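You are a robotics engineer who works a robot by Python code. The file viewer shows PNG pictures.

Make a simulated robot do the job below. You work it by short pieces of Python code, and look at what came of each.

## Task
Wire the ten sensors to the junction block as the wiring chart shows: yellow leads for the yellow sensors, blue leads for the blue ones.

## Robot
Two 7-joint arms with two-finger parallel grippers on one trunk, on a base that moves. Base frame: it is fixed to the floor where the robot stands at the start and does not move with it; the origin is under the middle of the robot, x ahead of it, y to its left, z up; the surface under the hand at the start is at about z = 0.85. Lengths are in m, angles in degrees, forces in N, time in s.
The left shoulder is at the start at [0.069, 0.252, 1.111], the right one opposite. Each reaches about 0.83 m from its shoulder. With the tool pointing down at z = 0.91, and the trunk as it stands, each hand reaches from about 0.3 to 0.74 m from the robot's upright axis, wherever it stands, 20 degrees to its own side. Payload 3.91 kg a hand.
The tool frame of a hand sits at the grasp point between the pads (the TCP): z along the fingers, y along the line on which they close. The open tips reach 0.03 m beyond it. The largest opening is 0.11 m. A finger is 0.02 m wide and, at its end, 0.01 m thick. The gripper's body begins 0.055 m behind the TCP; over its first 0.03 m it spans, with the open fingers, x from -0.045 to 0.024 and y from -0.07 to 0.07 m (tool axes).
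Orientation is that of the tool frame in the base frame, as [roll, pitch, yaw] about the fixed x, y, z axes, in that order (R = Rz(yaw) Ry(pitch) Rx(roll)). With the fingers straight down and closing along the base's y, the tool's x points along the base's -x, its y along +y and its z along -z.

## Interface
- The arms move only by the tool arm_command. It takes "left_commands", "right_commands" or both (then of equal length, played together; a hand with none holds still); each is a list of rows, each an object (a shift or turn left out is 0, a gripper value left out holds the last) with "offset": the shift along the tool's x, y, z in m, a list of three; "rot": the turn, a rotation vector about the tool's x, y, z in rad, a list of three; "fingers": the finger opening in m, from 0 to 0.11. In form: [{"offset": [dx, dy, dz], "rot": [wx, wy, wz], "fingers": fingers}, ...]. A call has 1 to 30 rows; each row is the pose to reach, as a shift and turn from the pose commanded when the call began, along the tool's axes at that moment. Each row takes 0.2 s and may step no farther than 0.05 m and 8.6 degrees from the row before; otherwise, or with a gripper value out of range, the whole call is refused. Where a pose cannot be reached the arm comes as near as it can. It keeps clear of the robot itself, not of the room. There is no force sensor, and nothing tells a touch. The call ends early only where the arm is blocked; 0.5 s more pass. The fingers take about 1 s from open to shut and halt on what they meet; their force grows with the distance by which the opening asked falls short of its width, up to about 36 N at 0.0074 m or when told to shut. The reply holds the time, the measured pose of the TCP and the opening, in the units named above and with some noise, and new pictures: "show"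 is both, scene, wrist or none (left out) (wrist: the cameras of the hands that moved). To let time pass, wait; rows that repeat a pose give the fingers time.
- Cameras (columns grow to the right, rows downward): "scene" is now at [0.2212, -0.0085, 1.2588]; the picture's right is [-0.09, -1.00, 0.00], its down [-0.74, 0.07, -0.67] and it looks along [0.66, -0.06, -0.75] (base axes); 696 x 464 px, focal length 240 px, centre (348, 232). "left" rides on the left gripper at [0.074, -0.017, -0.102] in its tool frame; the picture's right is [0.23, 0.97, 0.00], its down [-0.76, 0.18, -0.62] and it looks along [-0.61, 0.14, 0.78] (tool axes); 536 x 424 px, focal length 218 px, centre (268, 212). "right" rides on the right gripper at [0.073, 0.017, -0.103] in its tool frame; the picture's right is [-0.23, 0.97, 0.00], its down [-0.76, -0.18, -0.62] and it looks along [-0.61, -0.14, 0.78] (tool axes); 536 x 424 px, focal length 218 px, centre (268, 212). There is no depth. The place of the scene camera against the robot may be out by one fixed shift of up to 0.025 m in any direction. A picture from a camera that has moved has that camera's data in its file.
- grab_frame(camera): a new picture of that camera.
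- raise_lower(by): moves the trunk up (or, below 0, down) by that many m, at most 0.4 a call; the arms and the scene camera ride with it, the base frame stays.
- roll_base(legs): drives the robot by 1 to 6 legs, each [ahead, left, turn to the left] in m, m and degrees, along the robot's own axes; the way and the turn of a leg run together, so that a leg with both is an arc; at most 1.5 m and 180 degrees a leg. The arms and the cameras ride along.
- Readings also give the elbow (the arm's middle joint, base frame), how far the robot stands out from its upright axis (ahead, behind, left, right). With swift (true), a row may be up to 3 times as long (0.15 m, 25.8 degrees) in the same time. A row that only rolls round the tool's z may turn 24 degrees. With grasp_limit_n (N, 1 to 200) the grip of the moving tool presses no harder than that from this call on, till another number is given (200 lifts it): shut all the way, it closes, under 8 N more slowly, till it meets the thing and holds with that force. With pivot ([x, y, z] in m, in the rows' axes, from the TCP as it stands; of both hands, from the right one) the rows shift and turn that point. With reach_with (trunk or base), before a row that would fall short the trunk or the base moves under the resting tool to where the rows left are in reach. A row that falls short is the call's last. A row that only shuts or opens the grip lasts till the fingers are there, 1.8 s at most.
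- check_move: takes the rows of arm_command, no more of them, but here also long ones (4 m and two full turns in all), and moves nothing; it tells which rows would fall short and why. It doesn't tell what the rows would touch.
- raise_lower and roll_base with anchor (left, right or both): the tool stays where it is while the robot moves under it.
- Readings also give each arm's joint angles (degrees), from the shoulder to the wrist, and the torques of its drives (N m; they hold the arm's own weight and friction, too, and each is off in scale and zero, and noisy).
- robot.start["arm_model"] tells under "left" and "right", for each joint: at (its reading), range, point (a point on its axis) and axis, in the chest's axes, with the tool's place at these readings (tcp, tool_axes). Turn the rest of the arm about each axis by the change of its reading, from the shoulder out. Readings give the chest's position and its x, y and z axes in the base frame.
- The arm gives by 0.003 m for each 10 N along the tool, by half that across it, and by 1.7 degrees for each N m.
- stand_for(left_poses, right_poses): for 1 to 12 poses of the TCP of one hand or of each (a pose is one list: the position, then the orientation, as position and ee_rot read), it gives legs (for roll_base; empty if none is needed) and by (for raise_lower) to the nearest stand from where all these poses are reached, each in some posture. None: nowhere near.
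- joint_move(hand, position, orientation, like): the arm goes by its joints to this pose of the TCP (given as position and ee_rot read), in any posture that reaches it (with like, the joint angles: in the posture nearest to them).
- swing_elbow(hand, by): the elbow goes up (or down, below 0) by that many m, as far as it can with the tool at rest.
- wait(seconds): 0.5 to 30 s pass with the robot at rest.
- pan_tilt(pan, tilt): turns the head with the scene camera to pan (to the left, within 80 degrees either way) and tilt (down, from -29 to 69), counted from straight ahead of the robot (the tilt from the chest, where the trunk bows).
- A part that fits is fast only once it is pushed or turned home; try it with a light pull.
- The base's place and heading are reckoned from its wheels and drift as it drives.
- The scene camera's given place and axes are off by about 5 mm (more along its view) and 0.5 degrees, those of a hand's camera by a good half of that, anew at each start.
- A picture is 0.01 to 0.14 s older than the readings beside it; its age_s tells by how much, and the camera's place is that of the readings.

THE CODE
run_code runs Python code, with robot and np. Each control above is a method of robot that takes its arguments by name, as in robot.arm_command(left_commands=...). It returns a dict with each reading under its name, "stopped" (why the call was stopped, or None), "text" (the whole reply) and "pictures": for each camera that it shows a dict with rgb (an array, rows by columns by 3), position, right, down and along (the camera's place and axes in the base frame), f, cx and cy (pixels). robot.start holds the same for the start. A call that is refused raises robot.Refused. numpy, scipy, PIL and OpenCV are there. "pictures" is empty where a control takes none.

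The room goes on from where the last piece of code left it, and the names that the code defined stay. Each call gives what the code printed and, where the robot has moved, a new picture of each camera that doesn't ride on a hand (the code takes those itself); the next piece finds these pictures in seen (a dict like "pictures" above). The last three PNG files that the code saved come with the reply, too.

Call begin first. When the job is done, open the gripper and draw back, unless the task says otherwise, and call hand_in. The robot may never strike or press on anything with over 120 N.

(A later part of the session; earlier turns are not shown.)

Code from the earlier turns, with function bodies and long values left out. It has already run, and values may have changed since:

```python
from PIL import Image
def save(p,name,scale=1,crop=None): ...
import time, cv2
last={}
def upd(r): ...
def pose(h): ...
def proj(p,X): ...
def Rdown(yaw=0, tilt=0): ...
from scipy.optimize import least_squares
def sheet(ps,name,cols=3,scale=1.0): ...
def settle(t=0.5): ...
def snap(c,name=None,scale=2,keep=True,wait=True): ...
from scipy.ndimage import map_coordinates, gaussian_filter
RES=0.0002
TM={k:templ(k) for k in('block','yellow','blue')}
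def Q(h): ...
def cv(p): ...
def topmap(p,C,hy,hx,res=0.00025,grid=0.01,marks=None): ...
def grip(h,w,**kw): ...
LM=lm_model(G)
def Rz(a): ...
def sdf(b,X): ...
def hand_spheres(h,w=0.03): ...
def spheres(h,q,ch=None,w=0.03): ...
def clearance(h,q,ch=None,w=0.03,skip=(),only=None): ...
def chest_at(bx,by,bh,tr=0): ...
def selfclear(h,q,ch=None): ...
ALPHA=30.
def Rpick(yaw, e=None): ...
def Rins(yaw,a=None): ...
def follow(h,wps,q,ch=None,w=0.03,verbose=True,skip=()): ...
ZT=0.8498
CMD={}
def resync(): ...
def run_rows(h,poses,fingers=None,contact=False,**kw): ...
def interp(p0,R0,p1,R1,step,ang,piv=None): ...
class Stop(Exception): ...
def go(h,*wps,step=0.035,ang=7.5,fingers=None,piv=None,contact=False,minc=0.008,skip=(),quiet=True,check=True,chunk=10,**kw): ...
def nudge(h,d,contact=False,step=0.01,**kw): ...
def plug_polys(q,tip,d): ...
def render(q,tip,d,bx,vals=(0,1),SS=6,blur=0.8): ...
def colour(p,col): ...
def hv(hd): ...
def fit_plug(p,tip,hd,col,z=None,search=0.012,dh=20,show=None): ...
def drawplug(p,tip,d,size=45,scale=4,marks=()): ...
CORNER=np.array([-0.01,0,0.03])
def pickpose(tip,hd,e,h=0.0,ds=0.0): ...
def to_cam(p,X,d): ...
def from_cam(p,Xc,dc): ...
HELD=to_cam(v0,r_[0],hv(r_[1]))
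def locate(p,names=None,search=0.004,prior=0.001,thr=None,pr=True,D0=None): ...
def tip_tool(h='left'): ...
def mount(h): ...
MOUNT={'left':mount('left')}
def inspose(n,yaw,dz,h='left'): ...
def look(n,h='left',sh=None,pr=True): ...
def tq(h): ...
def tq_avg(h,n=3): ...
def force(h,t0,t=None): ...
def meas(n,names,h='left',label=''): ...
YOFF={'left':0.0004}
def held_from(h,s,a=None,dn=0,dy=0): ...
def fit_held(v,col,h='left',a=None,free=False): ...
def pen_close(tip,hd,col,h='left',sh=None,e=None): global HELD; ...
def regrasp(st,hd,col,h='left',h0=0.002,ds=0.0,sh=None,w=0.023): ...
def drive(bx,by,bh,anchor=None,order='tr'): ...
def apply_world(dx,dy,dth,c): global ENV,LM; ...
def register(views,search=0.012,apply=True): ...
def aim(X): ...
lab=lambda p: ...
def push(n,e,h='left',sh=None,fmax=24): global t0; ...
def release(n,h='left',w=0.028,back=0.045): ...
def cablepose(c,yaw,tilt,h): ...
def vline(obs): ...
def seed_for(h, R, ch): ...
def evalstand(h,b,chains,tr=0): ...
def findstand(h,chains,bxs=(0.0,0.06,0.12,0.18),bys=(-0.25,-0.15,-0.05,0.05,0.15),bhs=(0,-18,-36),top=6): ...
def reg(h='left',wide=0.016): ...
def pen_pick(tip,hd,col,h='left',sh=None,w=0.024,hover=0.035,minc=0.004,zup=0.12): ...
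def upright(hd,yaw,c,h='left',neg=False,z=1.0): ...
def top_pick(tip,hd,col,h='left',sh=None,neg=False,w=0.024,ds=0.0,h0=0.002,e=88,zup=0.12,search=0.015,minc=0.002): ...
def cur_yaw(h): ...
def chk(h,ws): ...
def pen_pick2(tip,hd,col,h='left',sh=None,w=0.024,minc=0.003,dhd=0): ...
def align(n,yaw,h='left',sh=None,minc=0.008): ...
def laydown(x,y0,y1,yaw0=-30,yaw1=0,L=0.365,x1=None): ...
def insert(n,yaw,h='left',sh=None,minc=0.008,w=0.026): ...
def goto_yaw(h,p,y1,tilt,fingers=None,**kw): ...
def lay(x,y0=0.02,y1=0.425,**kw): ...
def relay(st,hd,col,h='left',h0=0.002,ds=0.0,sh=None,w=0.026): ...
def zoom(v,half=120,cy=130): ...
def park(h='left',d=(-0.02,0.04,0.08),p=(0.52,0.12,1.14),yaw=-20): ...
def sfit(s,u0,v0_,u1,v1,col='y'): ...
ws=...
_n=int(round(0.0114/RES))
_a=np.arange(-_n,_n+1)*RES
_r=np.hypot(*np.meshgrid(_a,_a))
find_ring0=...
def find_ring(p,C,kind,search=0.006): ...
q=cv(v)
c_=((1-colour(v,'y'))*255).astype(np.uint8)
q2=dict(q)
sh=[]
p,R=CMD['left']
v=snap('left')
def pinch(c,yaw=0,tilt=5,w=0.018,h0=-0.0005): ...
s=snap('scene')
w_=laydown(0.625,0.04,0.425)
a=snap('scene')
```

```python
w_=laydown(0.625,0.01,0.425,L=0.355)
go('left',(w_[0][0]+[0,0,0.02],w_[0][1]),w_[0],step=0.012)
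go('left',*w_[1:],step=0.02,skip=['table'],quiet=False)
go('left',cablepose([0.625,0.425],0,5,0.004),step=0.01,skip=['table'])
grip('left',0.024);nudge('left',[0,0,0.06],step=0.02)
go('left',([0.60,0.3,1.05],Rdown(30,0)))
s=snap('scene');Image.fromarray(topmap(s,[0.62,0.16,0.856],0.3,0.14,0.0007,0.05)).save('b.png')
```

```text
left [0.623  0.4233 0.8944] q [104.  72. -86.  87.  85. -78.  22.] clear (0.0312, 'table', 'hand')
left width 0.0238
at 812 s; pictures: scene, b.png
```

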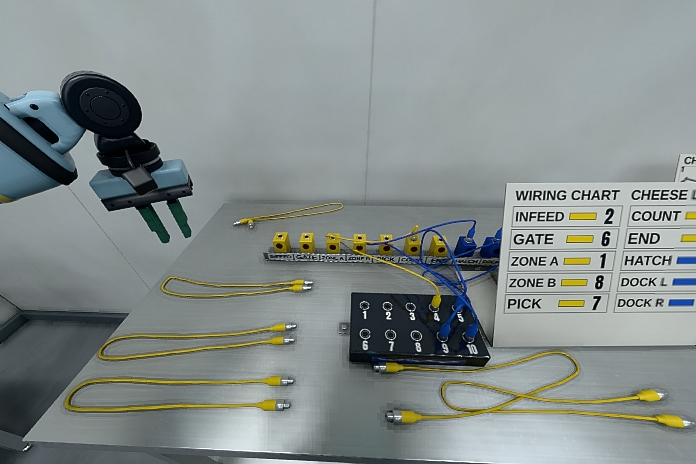

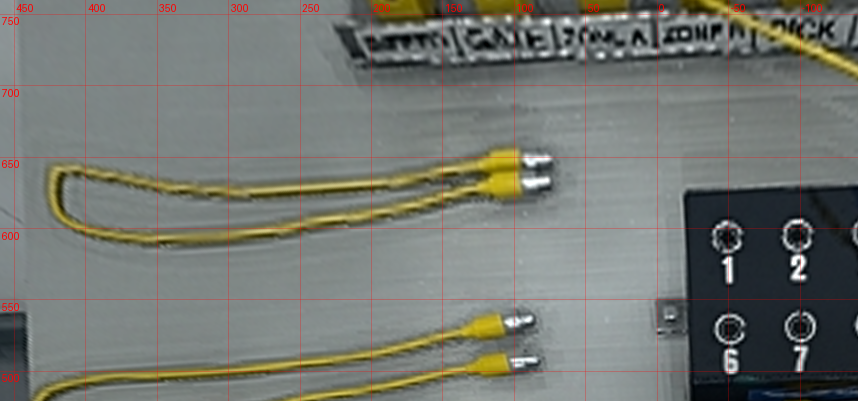

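```python
def cable_at(v,c,n,col='y',half=0.012):
    # centre of the cable across direction n near point c
    q=dict(cv(v));t=np.arange(-half,half,0.0002);X=np.array([c[0],c[1],ZT+0.002])+t[:,None]*n;uv=proj(q,X)-0.5
    w=map_coordinates(colour(v,col),[uv[:,1],uv[:,0]],order=1);k=np.argmax(gaussian_filter(w,8)-abs(t)*15);m=(abs(t-t[k])<0.004)*w
    return (X*m[:,None]).sum(0)/m.sum(),w.max()
go('left',cablepose([0.603,0.24],98,0,0.04),fingers=0.012,quiet=False)
v=snap('left');c,w=cable_at(v,[0.603,0.24],hv(8),half=0.01);print(c,w)
pinch(c,98,0,w=0.012)
p,R=CMD['left'];go('left',(p+[-0.035,0.05,0.02],Rdown(92,0)),(p+[-0.035,0.05,-0.017],Rdown(92,0)),step=0.012,skip=['table'])
grip('left',0.014);nudge('left',[0,0,0.05],step=0.02)
go('left',([0.62,0.14,0.97],Rdown(92,0)),fingers=0.024)
v=snap('left');Image.fromarray(topmap(v,[0.62,0.12,0.857],0.1,0.07,0.0003,0.02)).save('b.png')
```

```text
left [0.6046 0.2403 0.9191] q [112.  57. -90. 101.  87. -87. 148.] clear (0.0569, 'table', 'hand')
[0.6062 0.2405 0.8518] 0.99999905
left width 0.0027
left width 0.0137
at 825 s; pictures: scene, b.png
```

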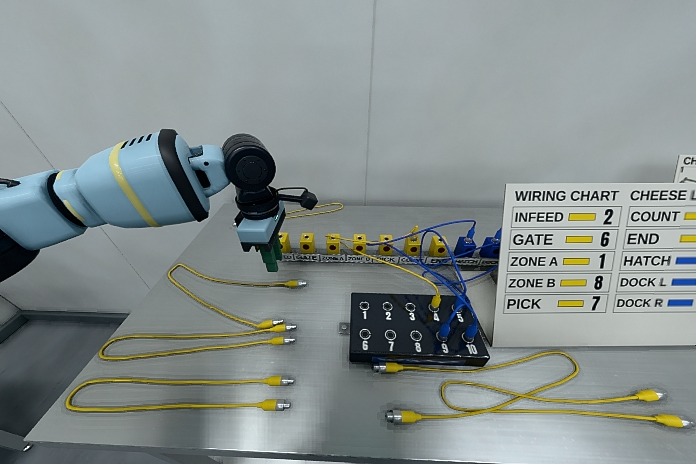

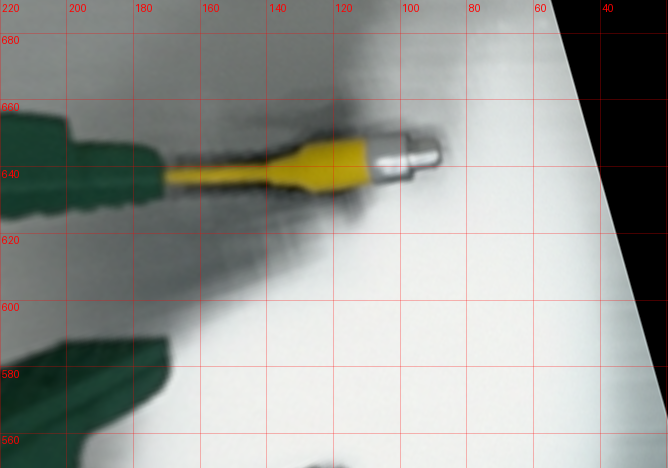

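```python
def hover(n,yaw,d=(0,0.06,0.02),sh=None,h='left'):
    p,R=inspose(n,yaw,0.05,h);go(h,(p+d,R),(p,R),step=0.025,quiet=False);v=snap(h)
    if sh is not None: sh.append(zoom(v))
sh=[];r_=fit_plug(v,[0.643,0.088],-85,'y');print(r_)
go('left',pickpose(r_[0],r_[1],60,0.05),skip=['table'])
v0=pen_pick2(r_[0],r_[1],'y',sh=sh)
upright(-85,-55,[0.57,0.0,1.0]);hover('p3',-55,sh=sh)
sheet(sh,'a.png',4)
```

```text
(array([0.6446, 0.0889, 0.857 ]), np.float64(-82.5442604266414), 0.74, 0.17)
left [0.6377 0.1375 0.9066] q [ 81.  57. -65.  91. 126. -50. 111.] clear (0.0361, 'sensors', 'hand')
(array([0.6452, 0.0881, 0.857 ]), np.float64(-82.04523100030922), 0.78, 0.087)
(array([0.6456, 0.0887, 0.857 ]), np.float64(-81.44307750939205), 0.71, 0.096)
left width 0.0135
held s 28.3 0.171 z 0.8738
left [ 0.5712 -0.0001  1.0009] q [117.  41. -87. 116.  78. -66.  30.] clear (0.101, 'block', 'hand')
left [ 0.5661 -0.1246  0.9868] q [118.  19. -90. 103.  73. -66.  39.] clear (0.087, 'block', 'hand')
at 843 s; pictures: scene, a.png
```

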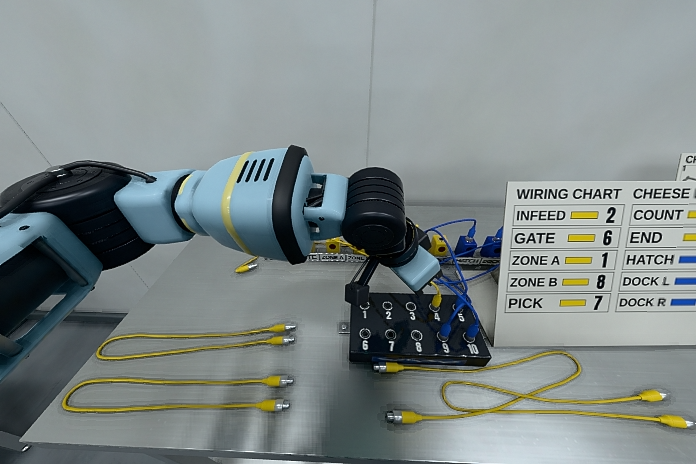

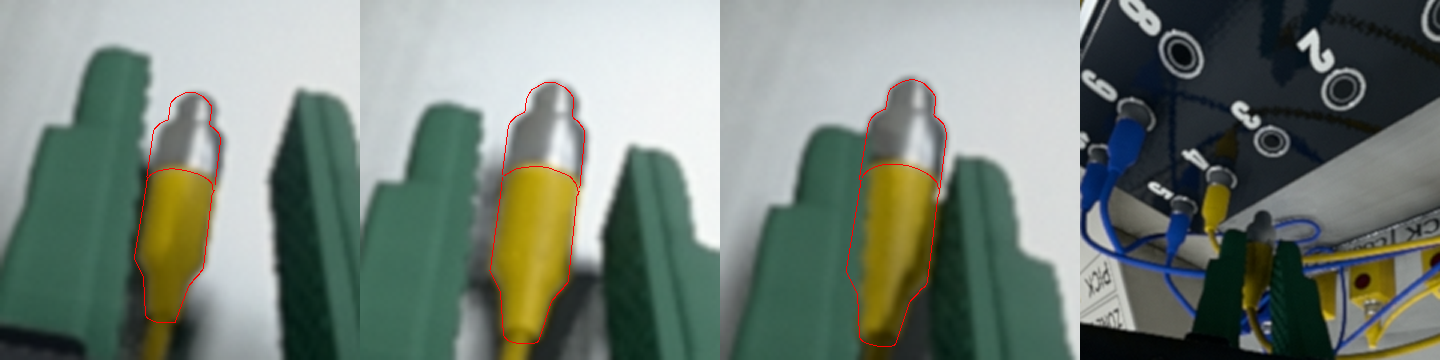

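```python
sh=[];insert('p3',-55,sh=sh);park(p=(0.5,0.25,1.14))
sheet(sh,'a.png',3);s=snap('scene');save(s,'b.png',4,(200,190,510,370))
```

```text
left [ 0.5649 -0.1259  0.9594] q [115.  19. -91. 103.  70. -65.  40.] clear (0.0598, 'block', 'hand')
 look 5 [ 1.2  0.3 23.9] mean [ 1.2  0.3 23.9]
 look 5 [-0.1  0.2 16.1] mean [-0.1  0.2 16.1]
 rings ['p1 0.91 0.2', 'p2 0.91 0.1', 'p3 0.87 0.2', 'p7 0.83 0.2', 'p8 0.85 0.0'] D [ 1.4 -0.2 -0.1]
 look 5 [-0.2  0.1 12. ] mean [-0.2  0.1 12. ]
['0:0.1/1N', '-2:-1.5/2N', '-4:-2.7/4N', '-6:-3.4/6N', '-8:-4.1/7N', '-10:-5.2/11N', '-12:-5.4/11N', '-13:-8.1/11N', '-14:-9.8/10N', '-16:-9.8/12N', '-18:-9.9/16N', '-19:-9.9/18N']
 end tip [ 0.8 -0.8 -9.9] F [-0.4  1.5 17.6] rings 4
 pull tip [ 0.7 -0.8 -9.9] F [ 2.5 -4.4 -6.1]
 SEATED
left width 0.0263
at 863 s; pictures: scene, a.png, b.png
```

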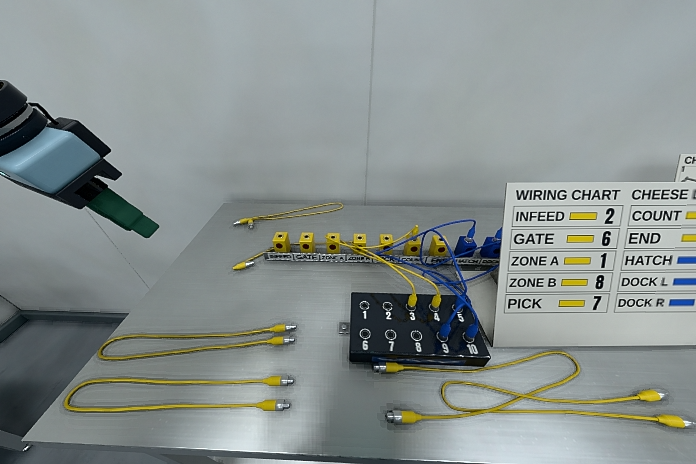

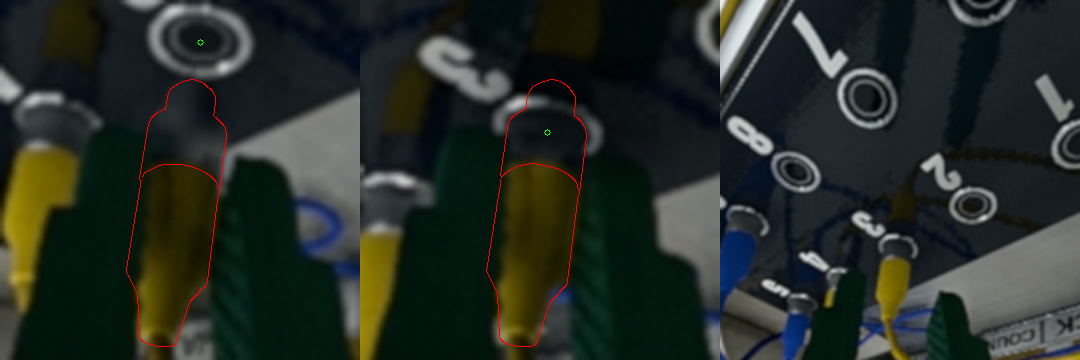

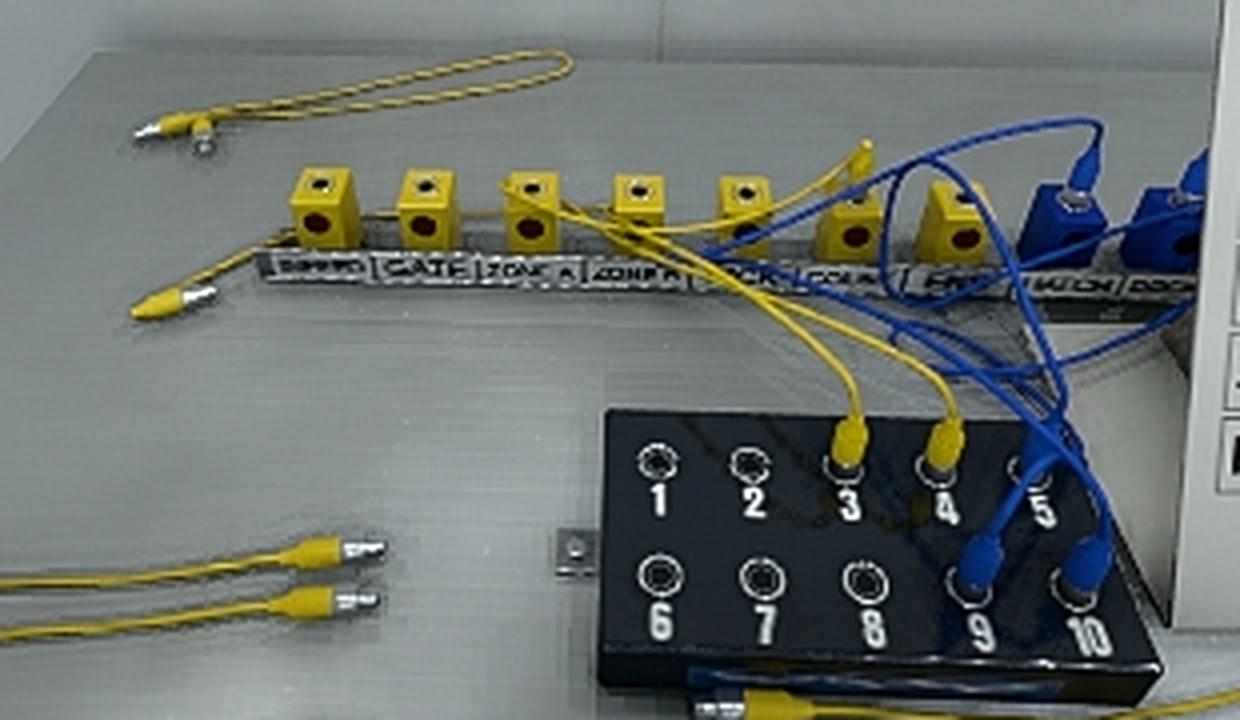

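```python
rA=sfit(s,200+215/4,190+292/4,200+135/4,190+314/4)
go('left',([0.56,0.24,1.08],Rdown(10,0)))
drive(0.15,-0.02,-5);upd(robot.pan_tilt(pan=6,tilt=42));vs=reg(None,0.016)
sh=[];r_=top_pick(rA[0],rA[1],'y',sh=sh,ds=-0.012,w=0.021,h0=0.0045)
p,R=CMD['left'];go('left',(p+[0.03,-0.02,0.06],R),([0.76,0.2,1.1],Rdown(70,0)),step=0.02);a=snap('scene')
go('left',([0.63,0.22,1.04],Rdown(0,0)),([0.62,0.26,0.97],Rdown(-90,0)),step=0.025,quiet=False)
sheet([cv2.resize(x,(270,270)) for x in sh]+[a['rgb'][100:370,200:470]],'a.png',4)
```

```text
[0.7013 0.2367 0.857 ] -63 (array([0.7057, 0.2381, 0.857 ]), np.float64(-55.53566006530937), 0.35, 0.148)
base [0.1524, -0.0239, -5.0] stopped: None []
register [-1.43  0.02  0.04  0.03 -0.    0.05] [('sp1', 0.0), ('sp2', 0.0), ('sp6', 0.0), ('sp7', 0.1), ('sp8', 0.0), ('ss1', 0.0), ('ss2', 0.0), ('ss3', 0.0), ('ss4', 0.1), ('ss5', 0.0)]
left [0.6966 0.2531 0.9188] q [112.  57. -90. 100.  88. -85. 172.] clear (0.0449, 'rail', 'hand')
(array([0.7012, 0.2371, 0.857 ]), np.float64(-61.90166732822354), 0.56, 0.205)
(array([0.7014, 0.2374, 0.857 ]), np.float64(-60.07044252409596), 0.65, 0.178)
left width 0.0137
left [0.6208 0.2609 0.9703] q [112.  66. -82. 117.  90. -94. -34.] clear (0.1077, 'table', 'hand')
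at 888 s; pictures: scene, a.png
```

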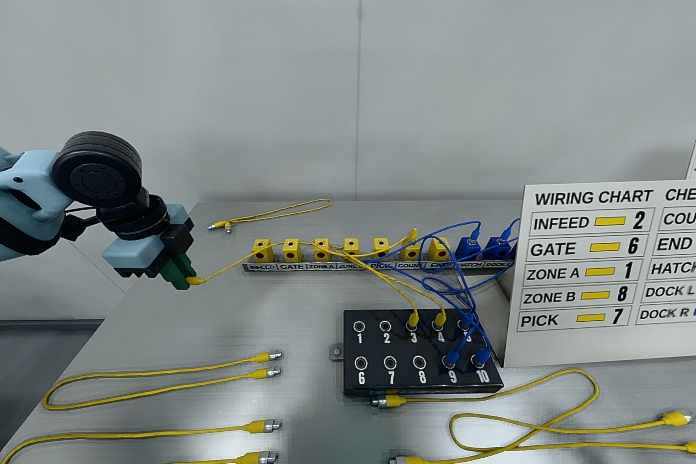

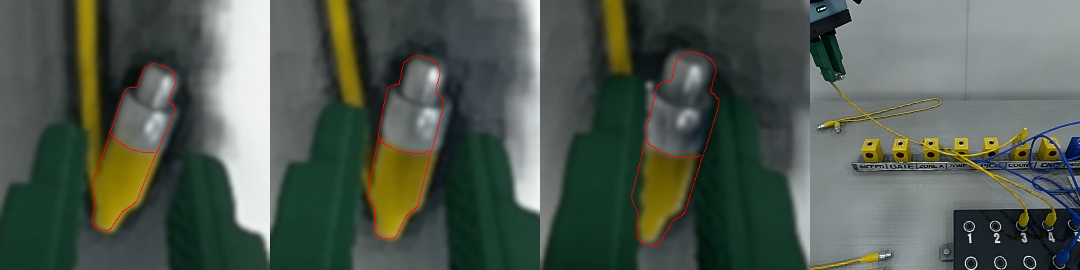

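```python
s=snap('scene');save(s,'b.png',5,(180,215,460,335));print(last['left_joint torques'])
```

```text
[12.67, 0.9, 8.04, -0.54, -0.2, -0.21, 0.16]
at 889 s; pictures: scene, b.png
```

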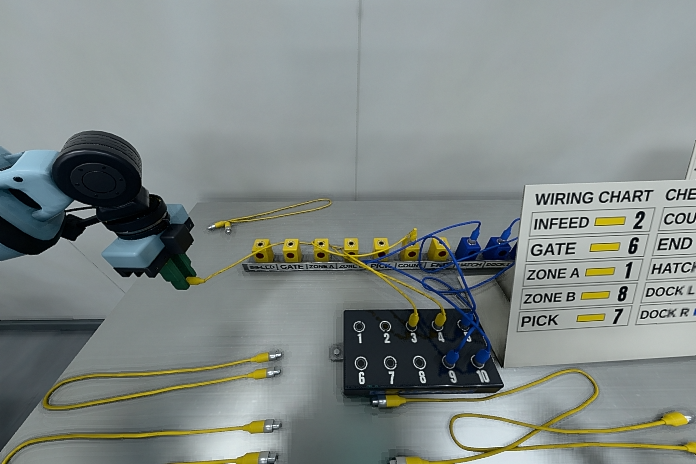

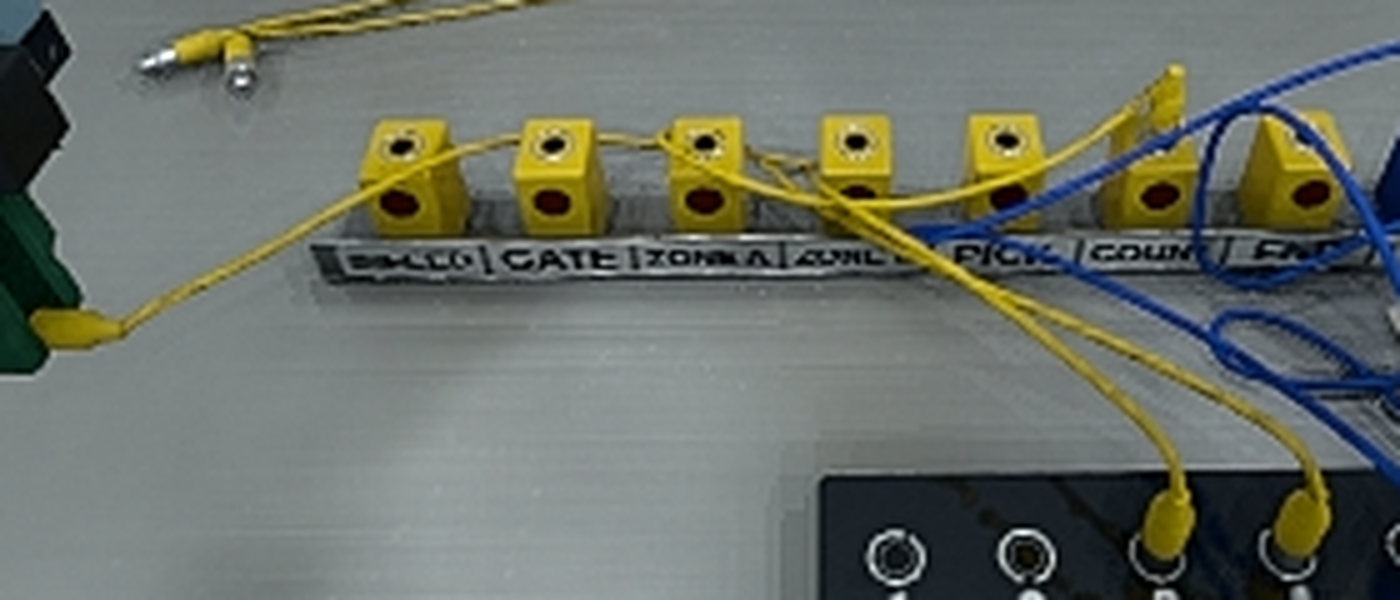

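```python
sh=[]
go('left',([0.635,0.23,0.95],Rdown(-10,0)),pickpose([0.615,0.19],-115,88,0.03,-0.012),step=0.02,skip=['table'],quiet=False)
r_=relay([0.612,0.187],-120,'y',h0=0.0045,ds=-0.012,sh=sh)
ws=[pickpose(r_[0],r_[1],60,0.035),pickpose(r_[0],r_[1],30,0.035),pickpose(r_[0],r_[1],30,0.0)]
_=follow('left',ws,Q('left'),skip=['table']);print(chk('left',ws));sheet(sh,'a.png',1)
```

```text
left [0.6225 0.2083 0.9109] q [105.  58. -84. 116.  85. -88. 127.] clear (0.0474, 'table', 'hand')
left width 0.0261
(array([0.6516, 0.1903, 0.857 ]), np.float64(-93.25907193783254), 0.0, 0.0)
Traceback (most recent call last):
  File "code104", line 4, in <module>
    r_=relay([0.612,0.187],-120,'y',h0=0.0045,ds=-0.012,sh=sh)
  File "code88", line 6, in relay
    if r[2]<0.55: raise Stop('plug not found')
                  ^^^^^^^^^^^^^^^^^^^^^^^^^^^^
Stop: plug not found
at 897 s; pictures: scene
```

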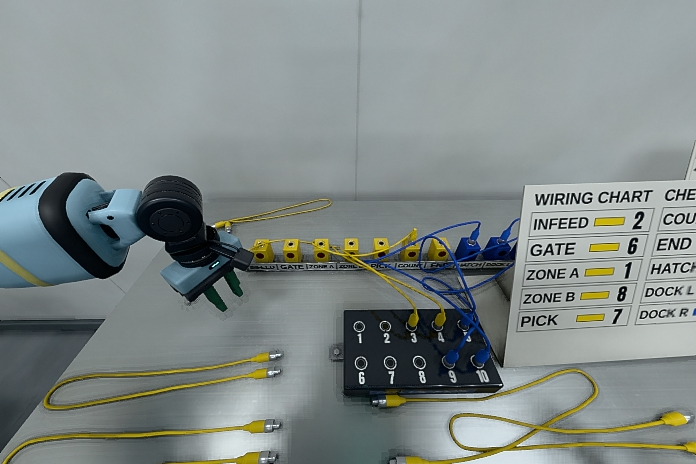

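```python
a=snap('left');go('left',([0.66,0.25,1.03],Rdown(20,0)),step=0.025);v=snap('left')
sheet([a['rgb'][:280],v['rgb'][:280]],'a.png',2,1.4)
```

```text
at 901 s; pictures: scene, a.png
```

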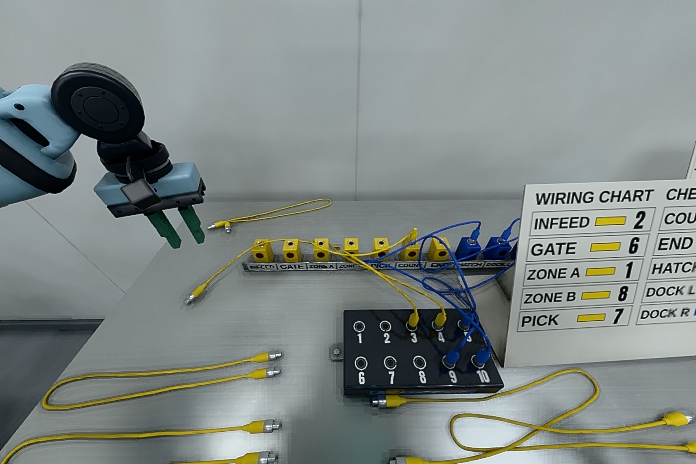

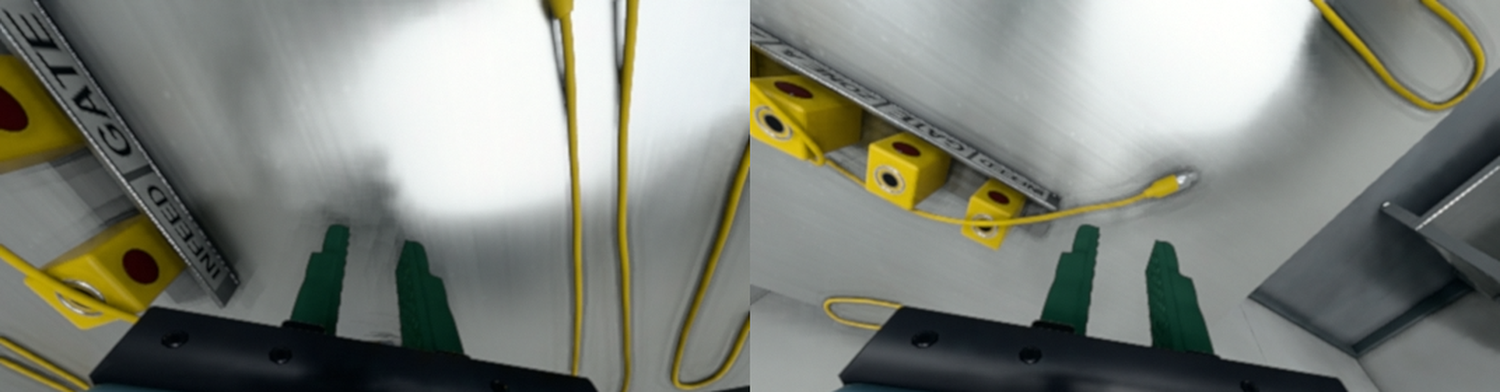

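```python
def caged(st,hd,col,h='left',sh=None,w=0.0172):
    global HELD
    go(h,pickpose(st,hd,88,0.0015),step=0.01,skip=['table'],minc=0.002)
    grip(h,w)
    go(h,pickpose(st,hd,75,0.0015),pickpose(st,hd,50,0.0015),pickpose(st,hd,ALPHA,0.0015),piv=CORNER,skip=['table'],ang=6,minc=0.002,quiet=False)
    v=snap(h);r=fit_plug(v,st,hd,col,show=sh,search=0.008,dh=16);print(r)
    if r[2]<0.4: raise Stop('plug not found')
    ds=(r[0][:2]-np.array(st)[:2])@hv(hd)[:2];print('along mm',round(ds*1000,1))
    return pen_close(np.array(st)[:2]+hv(hd)[:2]*ds,hd,col,h,sh)
s=snap('scene');rA=sfit(s,186,303,206,284)
sh=[];r_=top_pick(rA[0],rA[1],'y',sh=sh,neg=True)
st=[0.595,0.215]
go('left',pickpose([0.60,0.27],-170,88,0.025),pickpose(st,-130,88,0.02),step=0.02,skip=['table'],quiet=False)
v0=caged(st,-130,'y',sh=sh)
sheet([cv2.resize(x,(300,300)) for x in sh],'a.png',5)
```

```text
[0.6294 0.3033 0.857 ] 158 (array([0.6277, 0.3051, 0.857 ]), np.float64(154.96733316826214), 0.36, 0.121)
left [0.656  0.2919 0.9203] q [106.  64. -83. 106.  86. -91.  22.] clear (0.0591, 'table', 'hand')
(array([0.6269, 0.3041, 0.857 ]), np.float64(145.55673908340276), 0.79, 0.106)
(array([0.6288, 0.3072, 0.857 ]), np.float64(139.05443325612472), 0.72, 0.231)
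left width 0.0134
left [0.6149 0.2376 0.9008] q [102.  63. -83. 117.  84. -88. 109.] clear (0.0375, 'table', 'hand')
left width 0.0176
left [0.6242 0.252  0.8748] q [ 88.  56. -77.  74. 134. -97.  69.] clear (0.0128, 'table', 'hand')
(array([0.5883, 0.2145, 0.857 ]), np.float64(-138.06323546504015), 0.7, 0.123)
along mm 4.7
left width 0.0134
held s 29.7 0.238 z 0.8747
at 922 s; pictures: scene, a.png
```

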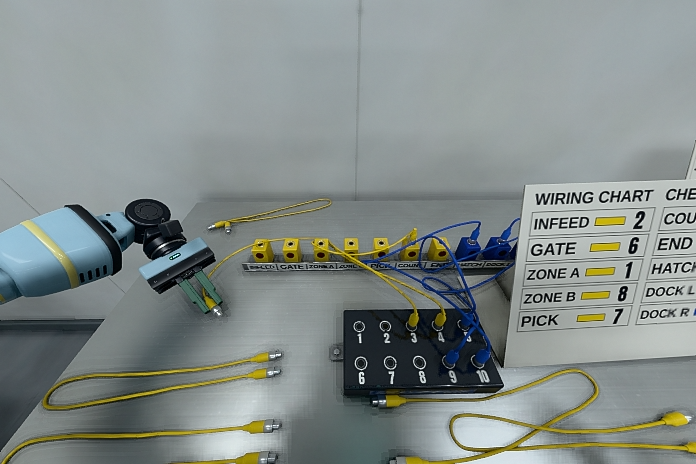

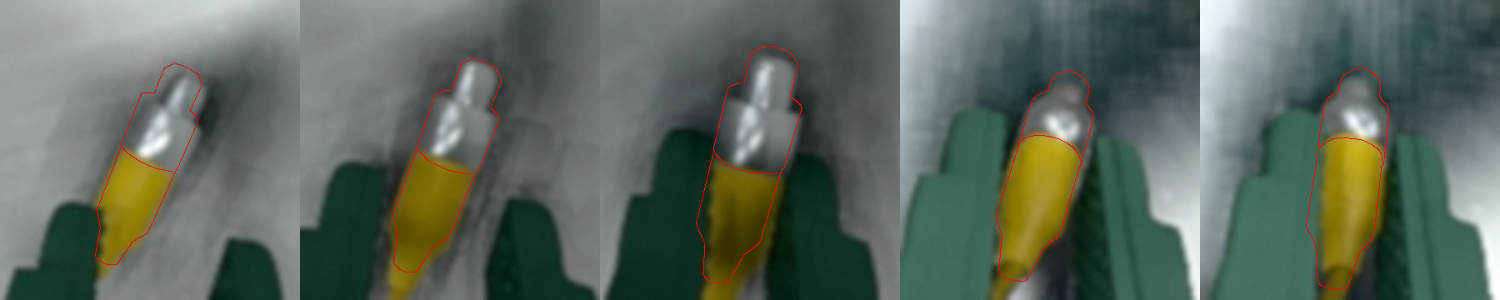

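```python
p,R=CMD['left'];go('left',(p+[0.02,-0.01,0.1],Rdown(50,-45)),([0.66,0.18,1.08],Rdown(20,-10)),([0.62,0.12,1.12],Rdown(-40,25)),([0.60,0.08,1.14],Rdown(-62,50)),step=0.025,quiet=False)
upd(robot.pan_tilt(pan=20,tilt=32));v=snap('left');s=snap('scene');X,d=from_cam(v,*HELD)
sheet([drawplug(v,X,d,45,6),drawplug(s,X,d,45,6)],'a.png',2)
```

```text
left [0.5993 0.0815 1.1397] q [110.  59. -57. 131.  92. -65.  18.] clear (0.2153, 'table', 'upper')
at 931 s; pictures: scene, a.png
```

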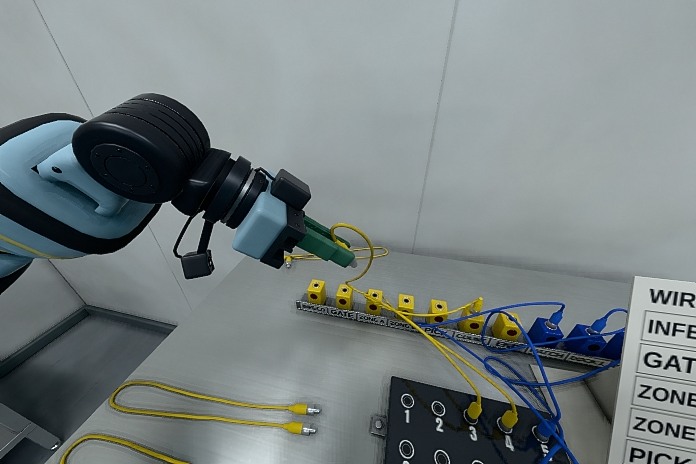

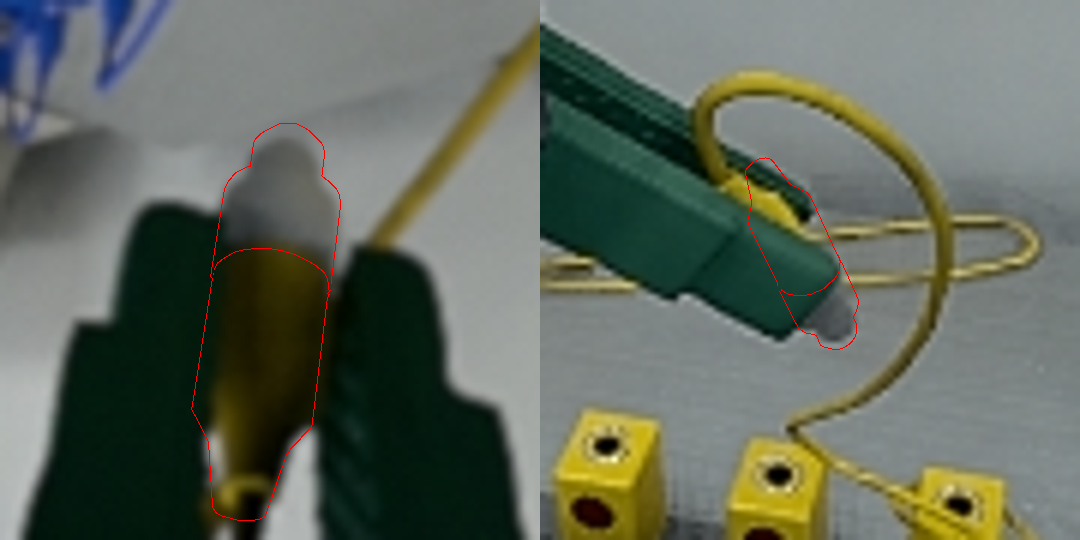

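```python
def held_tool(h,tx,tz,a,dy=0):
    a=np.radians(a);d=np.array([np.sin(a),0,np.cos(a)]);mp,mR=MOUNT[h];return mR.T@(np.array([tx,YOFF[h]+dy,tz])-mp),mR.T@d
def crop0(p,X,d,size=45): c=proj(cv(p),X-d*0.02);return np.array([int(c[0]-size),int(c[1]-size)])
o1,o2=crop0(v,X,d),crop0(s,X,d)
rear_h=o1+np.array([243,497])/6;rear_s=o2+np.array([722-540,187])/6;top_h=o1+np.array([283,137])/6;tip_s=o2+np.array([836-540,333])/6;bnd_h=o1+np.array([268,240])/6
def rs(x):
    Xx,dd=from_cam(v,*held_tool('left',x[0]/1e3,x[1]/1e3,x[2]));qv,qs=cv(v),cv(s)
    P_=plug_polys(qv,Xx,dd);top=min(u[:,1].min() for u,l in P_);b=min(u[:,1].min() for u,l in P_ if l==1)
    return np.r_[(proj(qv,Xx-dd*0.051)-rear_h)[1]/0.5,(proj(qs,Xx-dd*0.051+x[3:6]/1e3)-rear_s)/0.7,(proj(qs,Xx+x[3:6]/1e3)-tip_s)/0.7,(top-top_h[1])/0.4,(b-bnd_h[1])/0.5,x[3:6]/1.0]
so=least_squares(rs,[10,52,20,0,0,0],diff_step=0.01);print(so.x,so.fun.round(1))
H2=held_tool('left',so.x[0]/1e3,so.x[1]/1e3,so.x[2]);X2,d2=from_cam(v,*H2)
sheet([drawplug(v,X2,d2,45,6),drawplug(s,X2+so.x[3:6]/1e3,d2,45,6)],'a.png',2)
```

```text
[ 9.4069 50.5506 20.3633 -0.3341 -0.1125 -0.6393] [-0.2 -0.4 -0.8  0.5  0.3 -0.2  0.3 -0.3 -0.1 -0.6]
at 931 s; pictures: a.png
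```

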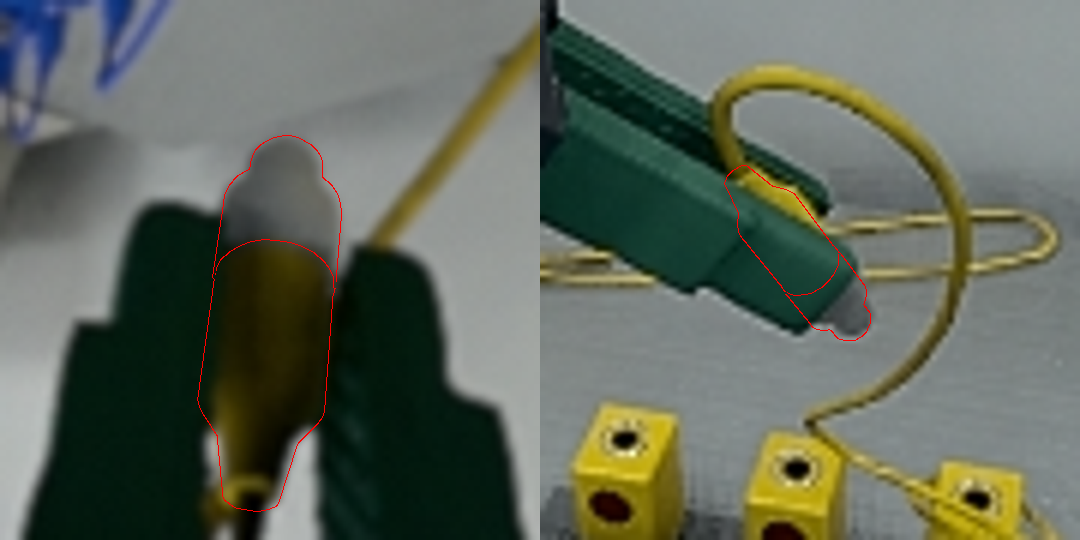

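```python
HELD=H2
go('left',([0.70,0.10,1.10],Rdown(-90,30)),([0.80,0.05,1.08],Rdown(-120,25)),step=0.025)
drive(0.18,-0.15,-27,'left');upd(robot.pan_tilt(pan=15,tilt=42));vs=reg('left',0.02)
go('left',([0.87,-0.08,1.06],Rdown(-125,22)),step=0.025);a=snap('scene')
sh=[];hover('s7',-125,d=(0.05,0.03,0.03),sh=sh);v=snap('left')
sheet([a['rgb'][130:410,100:450],v['rgb'][:280]],'a.png',2,1.4)
```

```text
base [0.1809, -0.1451, -26.1] stopped: None []
register [-0.87  6.79  0.78  0.02 -0.15 -0.03  0.    0.    0.  ] [('sp1', 0.1), ('sp2', 0.1), ('sp6', 0.0), ('sp7', 0.0), ('sp8', 0.0), ('ss3', 0.1), ('ss4', 0.0), ('ss5', 0.0), ('ss7', 0.1)]
left [ 0.764  -0.2197  1.0116] q [108.  40. -68.  86.  99. -94. -52.] clear (0.0758, 'chart', 'hand')
at 948 s; pictures: scene, a.png
```

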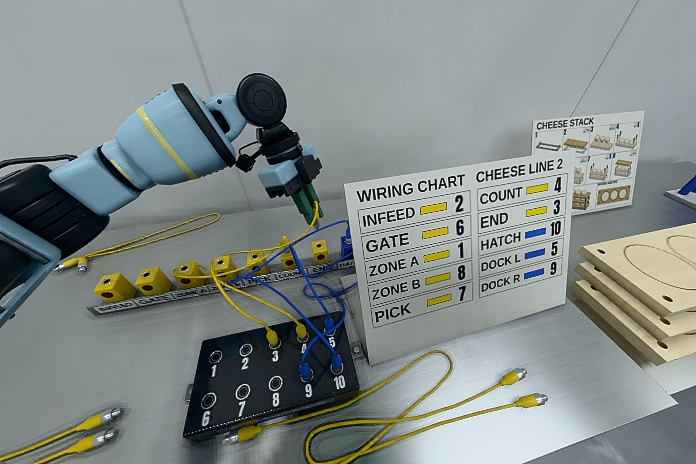

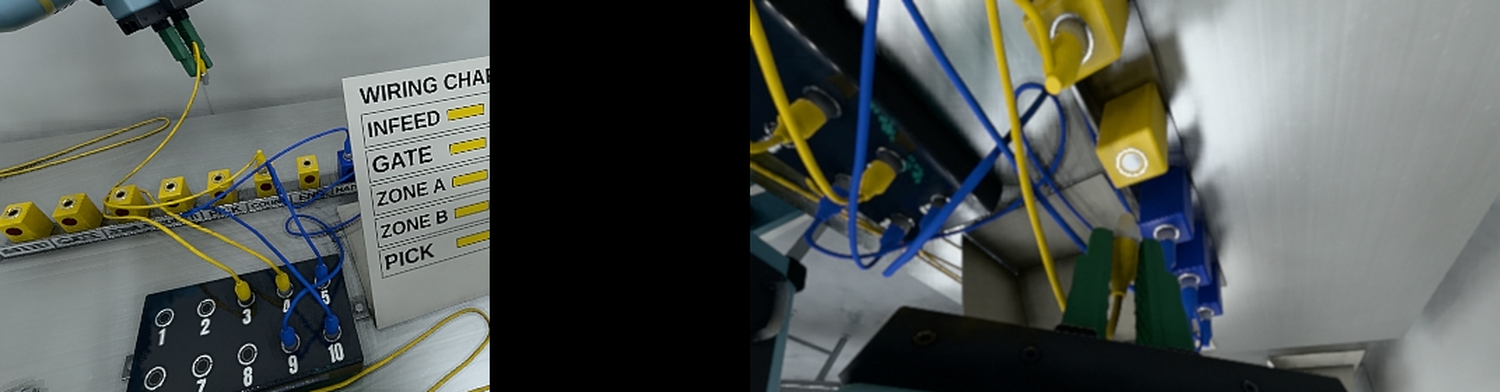

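```python
sh=[];e,v=align('s7',-125,sh=sh);sh.append(zoom(v));sheet(sh,'a.png',2,1.3)
```

```text
left [ 0.7643 -0.2204  0.9861] q [105.  40. -70.  86.  98. -91. -54.] clear (0.0618, 'sensors', 'hand')
 look 1 [ 1.7 -0.  22.9] mean [ 1.7 -0.  22.9]
 look 1 [-0.   0.3 15.8] mean [-0.   0.1 15.9]
 rings [] D [0. 0. 0.]
 look 0 [-0.6  2.1 12.3] mean [ 0.  0. 12.]
at 951 s; pictures: scene, a.png
```

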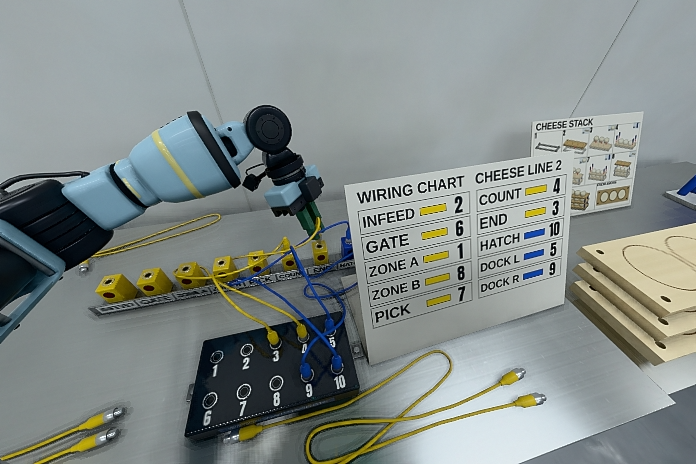

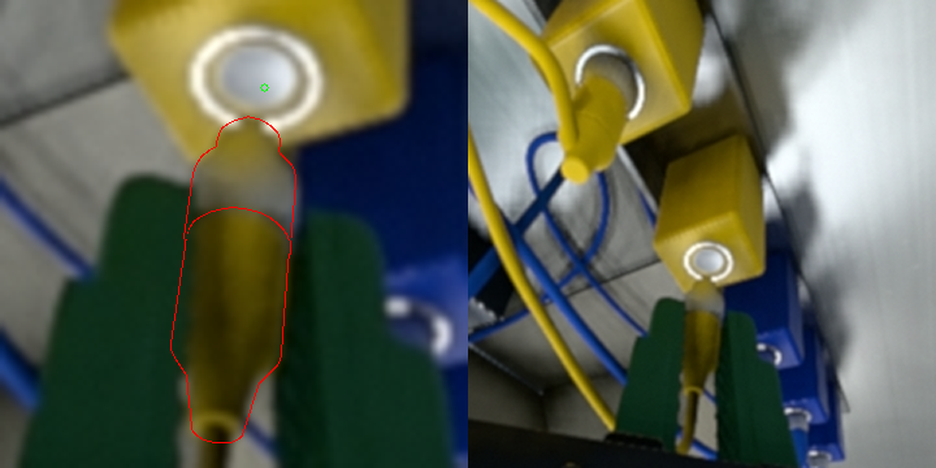

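```python
sh=[];good=push('s7',e,sh=sh)
if good:
    release('s7');a=snap('left');sh.append(zoom(a))
    p,R=CMD['left'];go('left',(p+[0.03,0.02,0.06],R),([0.86,-0.05,1.1],Rdown(-80,10)),([0.84,0.08,1.06],Rdown(-20,0)),step=0.025,quiet=False)
    v=snap('left');sh.append(cv2.resize(v['rgb'][:280],(689,360)))
    s=snap('scene');save(s,'b.png',4,(80,200,390,440))
Image.fromarray(np.hstack(sh)).save('a.png')
```

```text
['0:0.5/1N', '-2:-0.8/2N', '-4:-2.1/4N', '-6:-3.3/7N', '-8:-3.1/9N', '-10:-4.1/9N', '-12:-4.6/12N', '-13:-7.3/9N', '-14:-8.6/9N', '-16:-8.6/13N', '-18:-8.6/16N', '-19:-8.6/18N']
 end tip [ 0.1 -0.  -8.6] F [-0.2  2.9 18.4] rings 0
 pull tip [-0.2  0.5 -9. ] F [ 2.4 -1.5 -8.5]
 SEATED
left width 0.0283
left [0.8392 0.0815 1.0621] q [ 118.   70.  -73.   87.   89. -108.   24.] clear (0.1385, 'wall', 'hand')
at 968 s; pictures: scene, b.png, a.png
```

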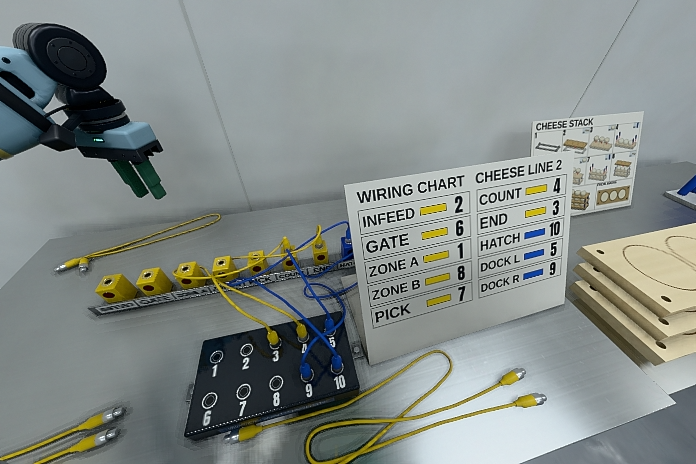

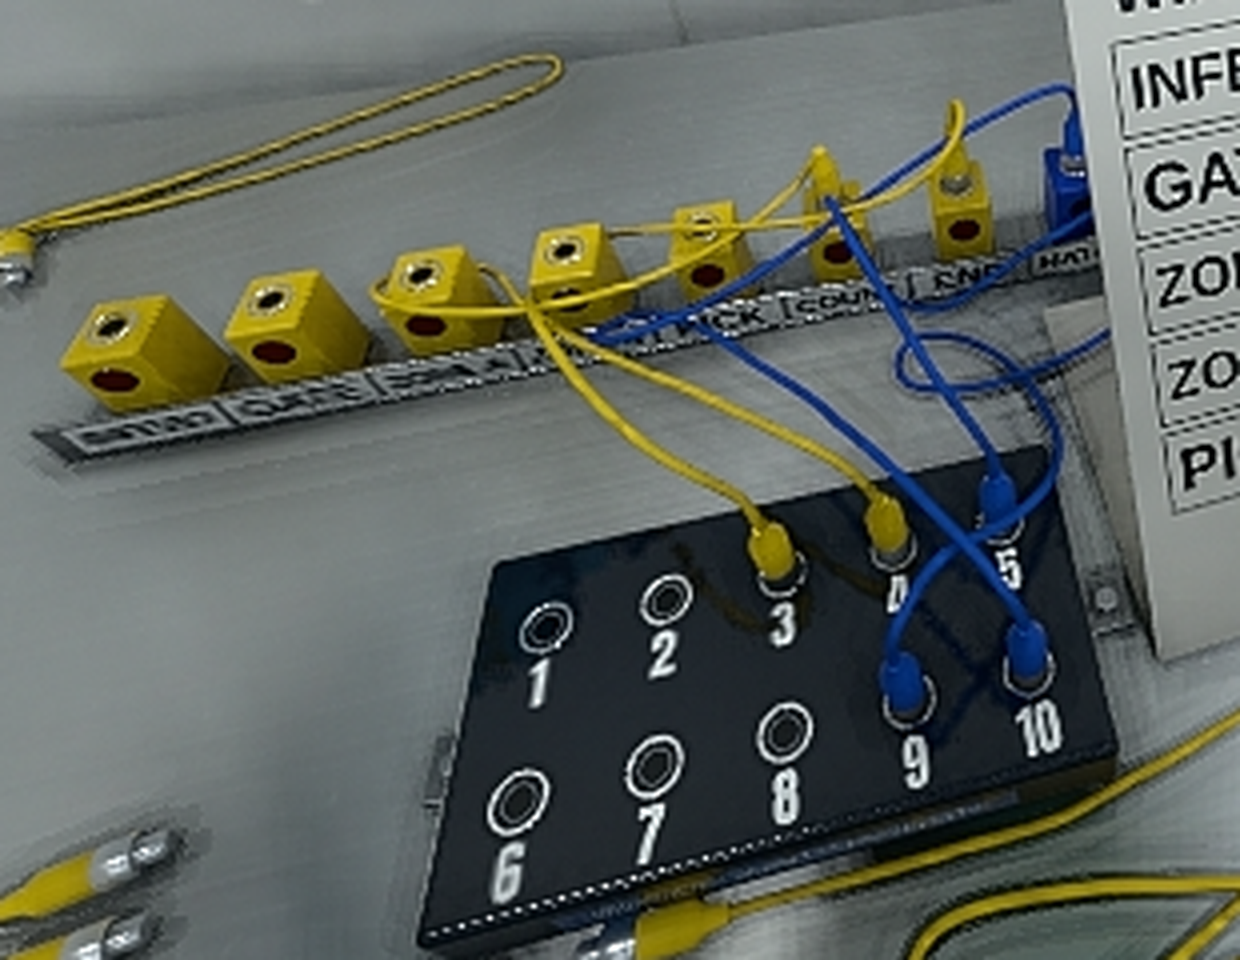

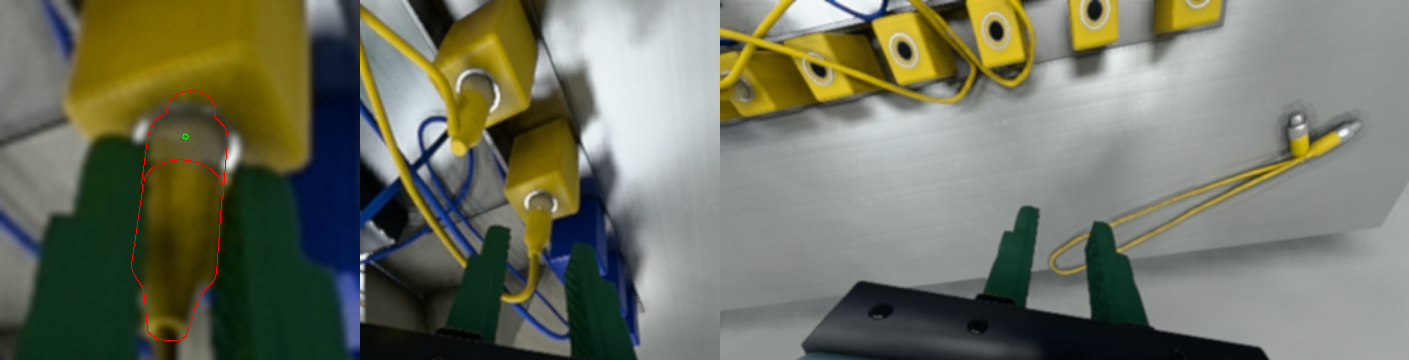

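```python
go('left',([0.80,-0.03,1.04],Rdown(-10,-10)),fingers=0.0);a=snap('left')
go('left',([0.78,-0.09,1.03],Rdown(-90,0)));b=snap('left')
sheet([topmap(x,[0.76,-0.06,0.914],0.14,0.07,0.0003,0.02) for x in(a,b)],'a.png',1)
```

```text
at 974 s; pictures: scene, a.png
```

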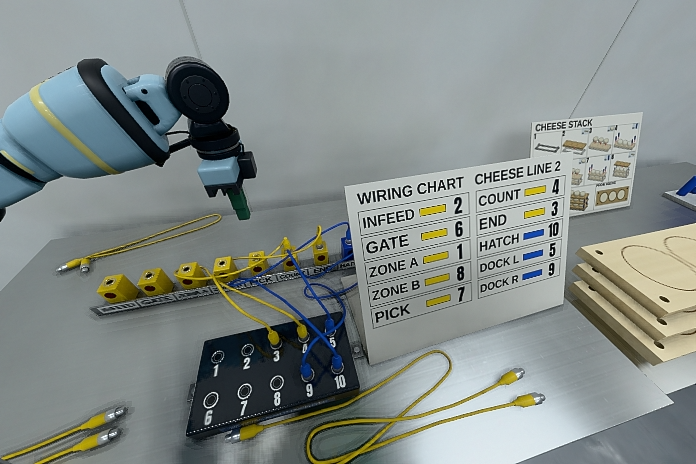

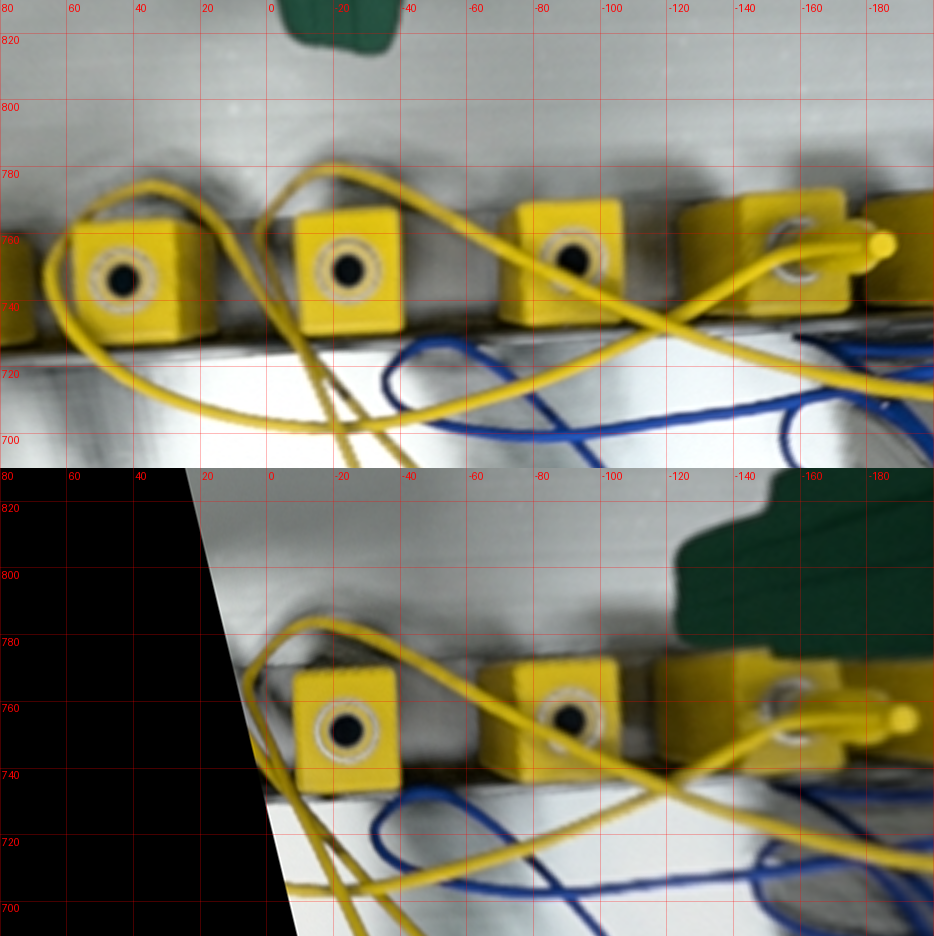

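```python
s5=LM['s5'];print(s5,LM['s4'])
R=Rdown(0,0);zt=s5[2]+0.0008+0.03
go('left',([s5[0]+0.035,s5[1]+0.012,zt+0.05],R),([s5[0]+0.035,s5[1]+0.012,zt],R),step=0.015,minc=0.0)
go('left',([s5[0]-0.036,s5[1]+0.006,zt],R),step=0.008,minc=0.0);a=snap('left')
go('left',([s5[0]-0.042,s5[1]+0.006,zt-0.012],R),step=0.006,minc=0.0);settle(1.0)
go('left',([s5[0]-0.036,s5[1]+0.006,zt+0.05],R),step=0.015,minc=0.0)
go('left',([0.80,-0.03,1.04],Rdown(-10,-10)));b=snap('left')
sheet([a['rgb'][:280],topmap(b,[0.75,-0.06,0.914],0.14,0.07,0.0004,0.02)],'a.png',2)
```

```text
[ 0.7536 -0.0918  0.9118] [ 0.7505 -0.0239  0.9118]
at 986 s; pictures: scene, a.png
```

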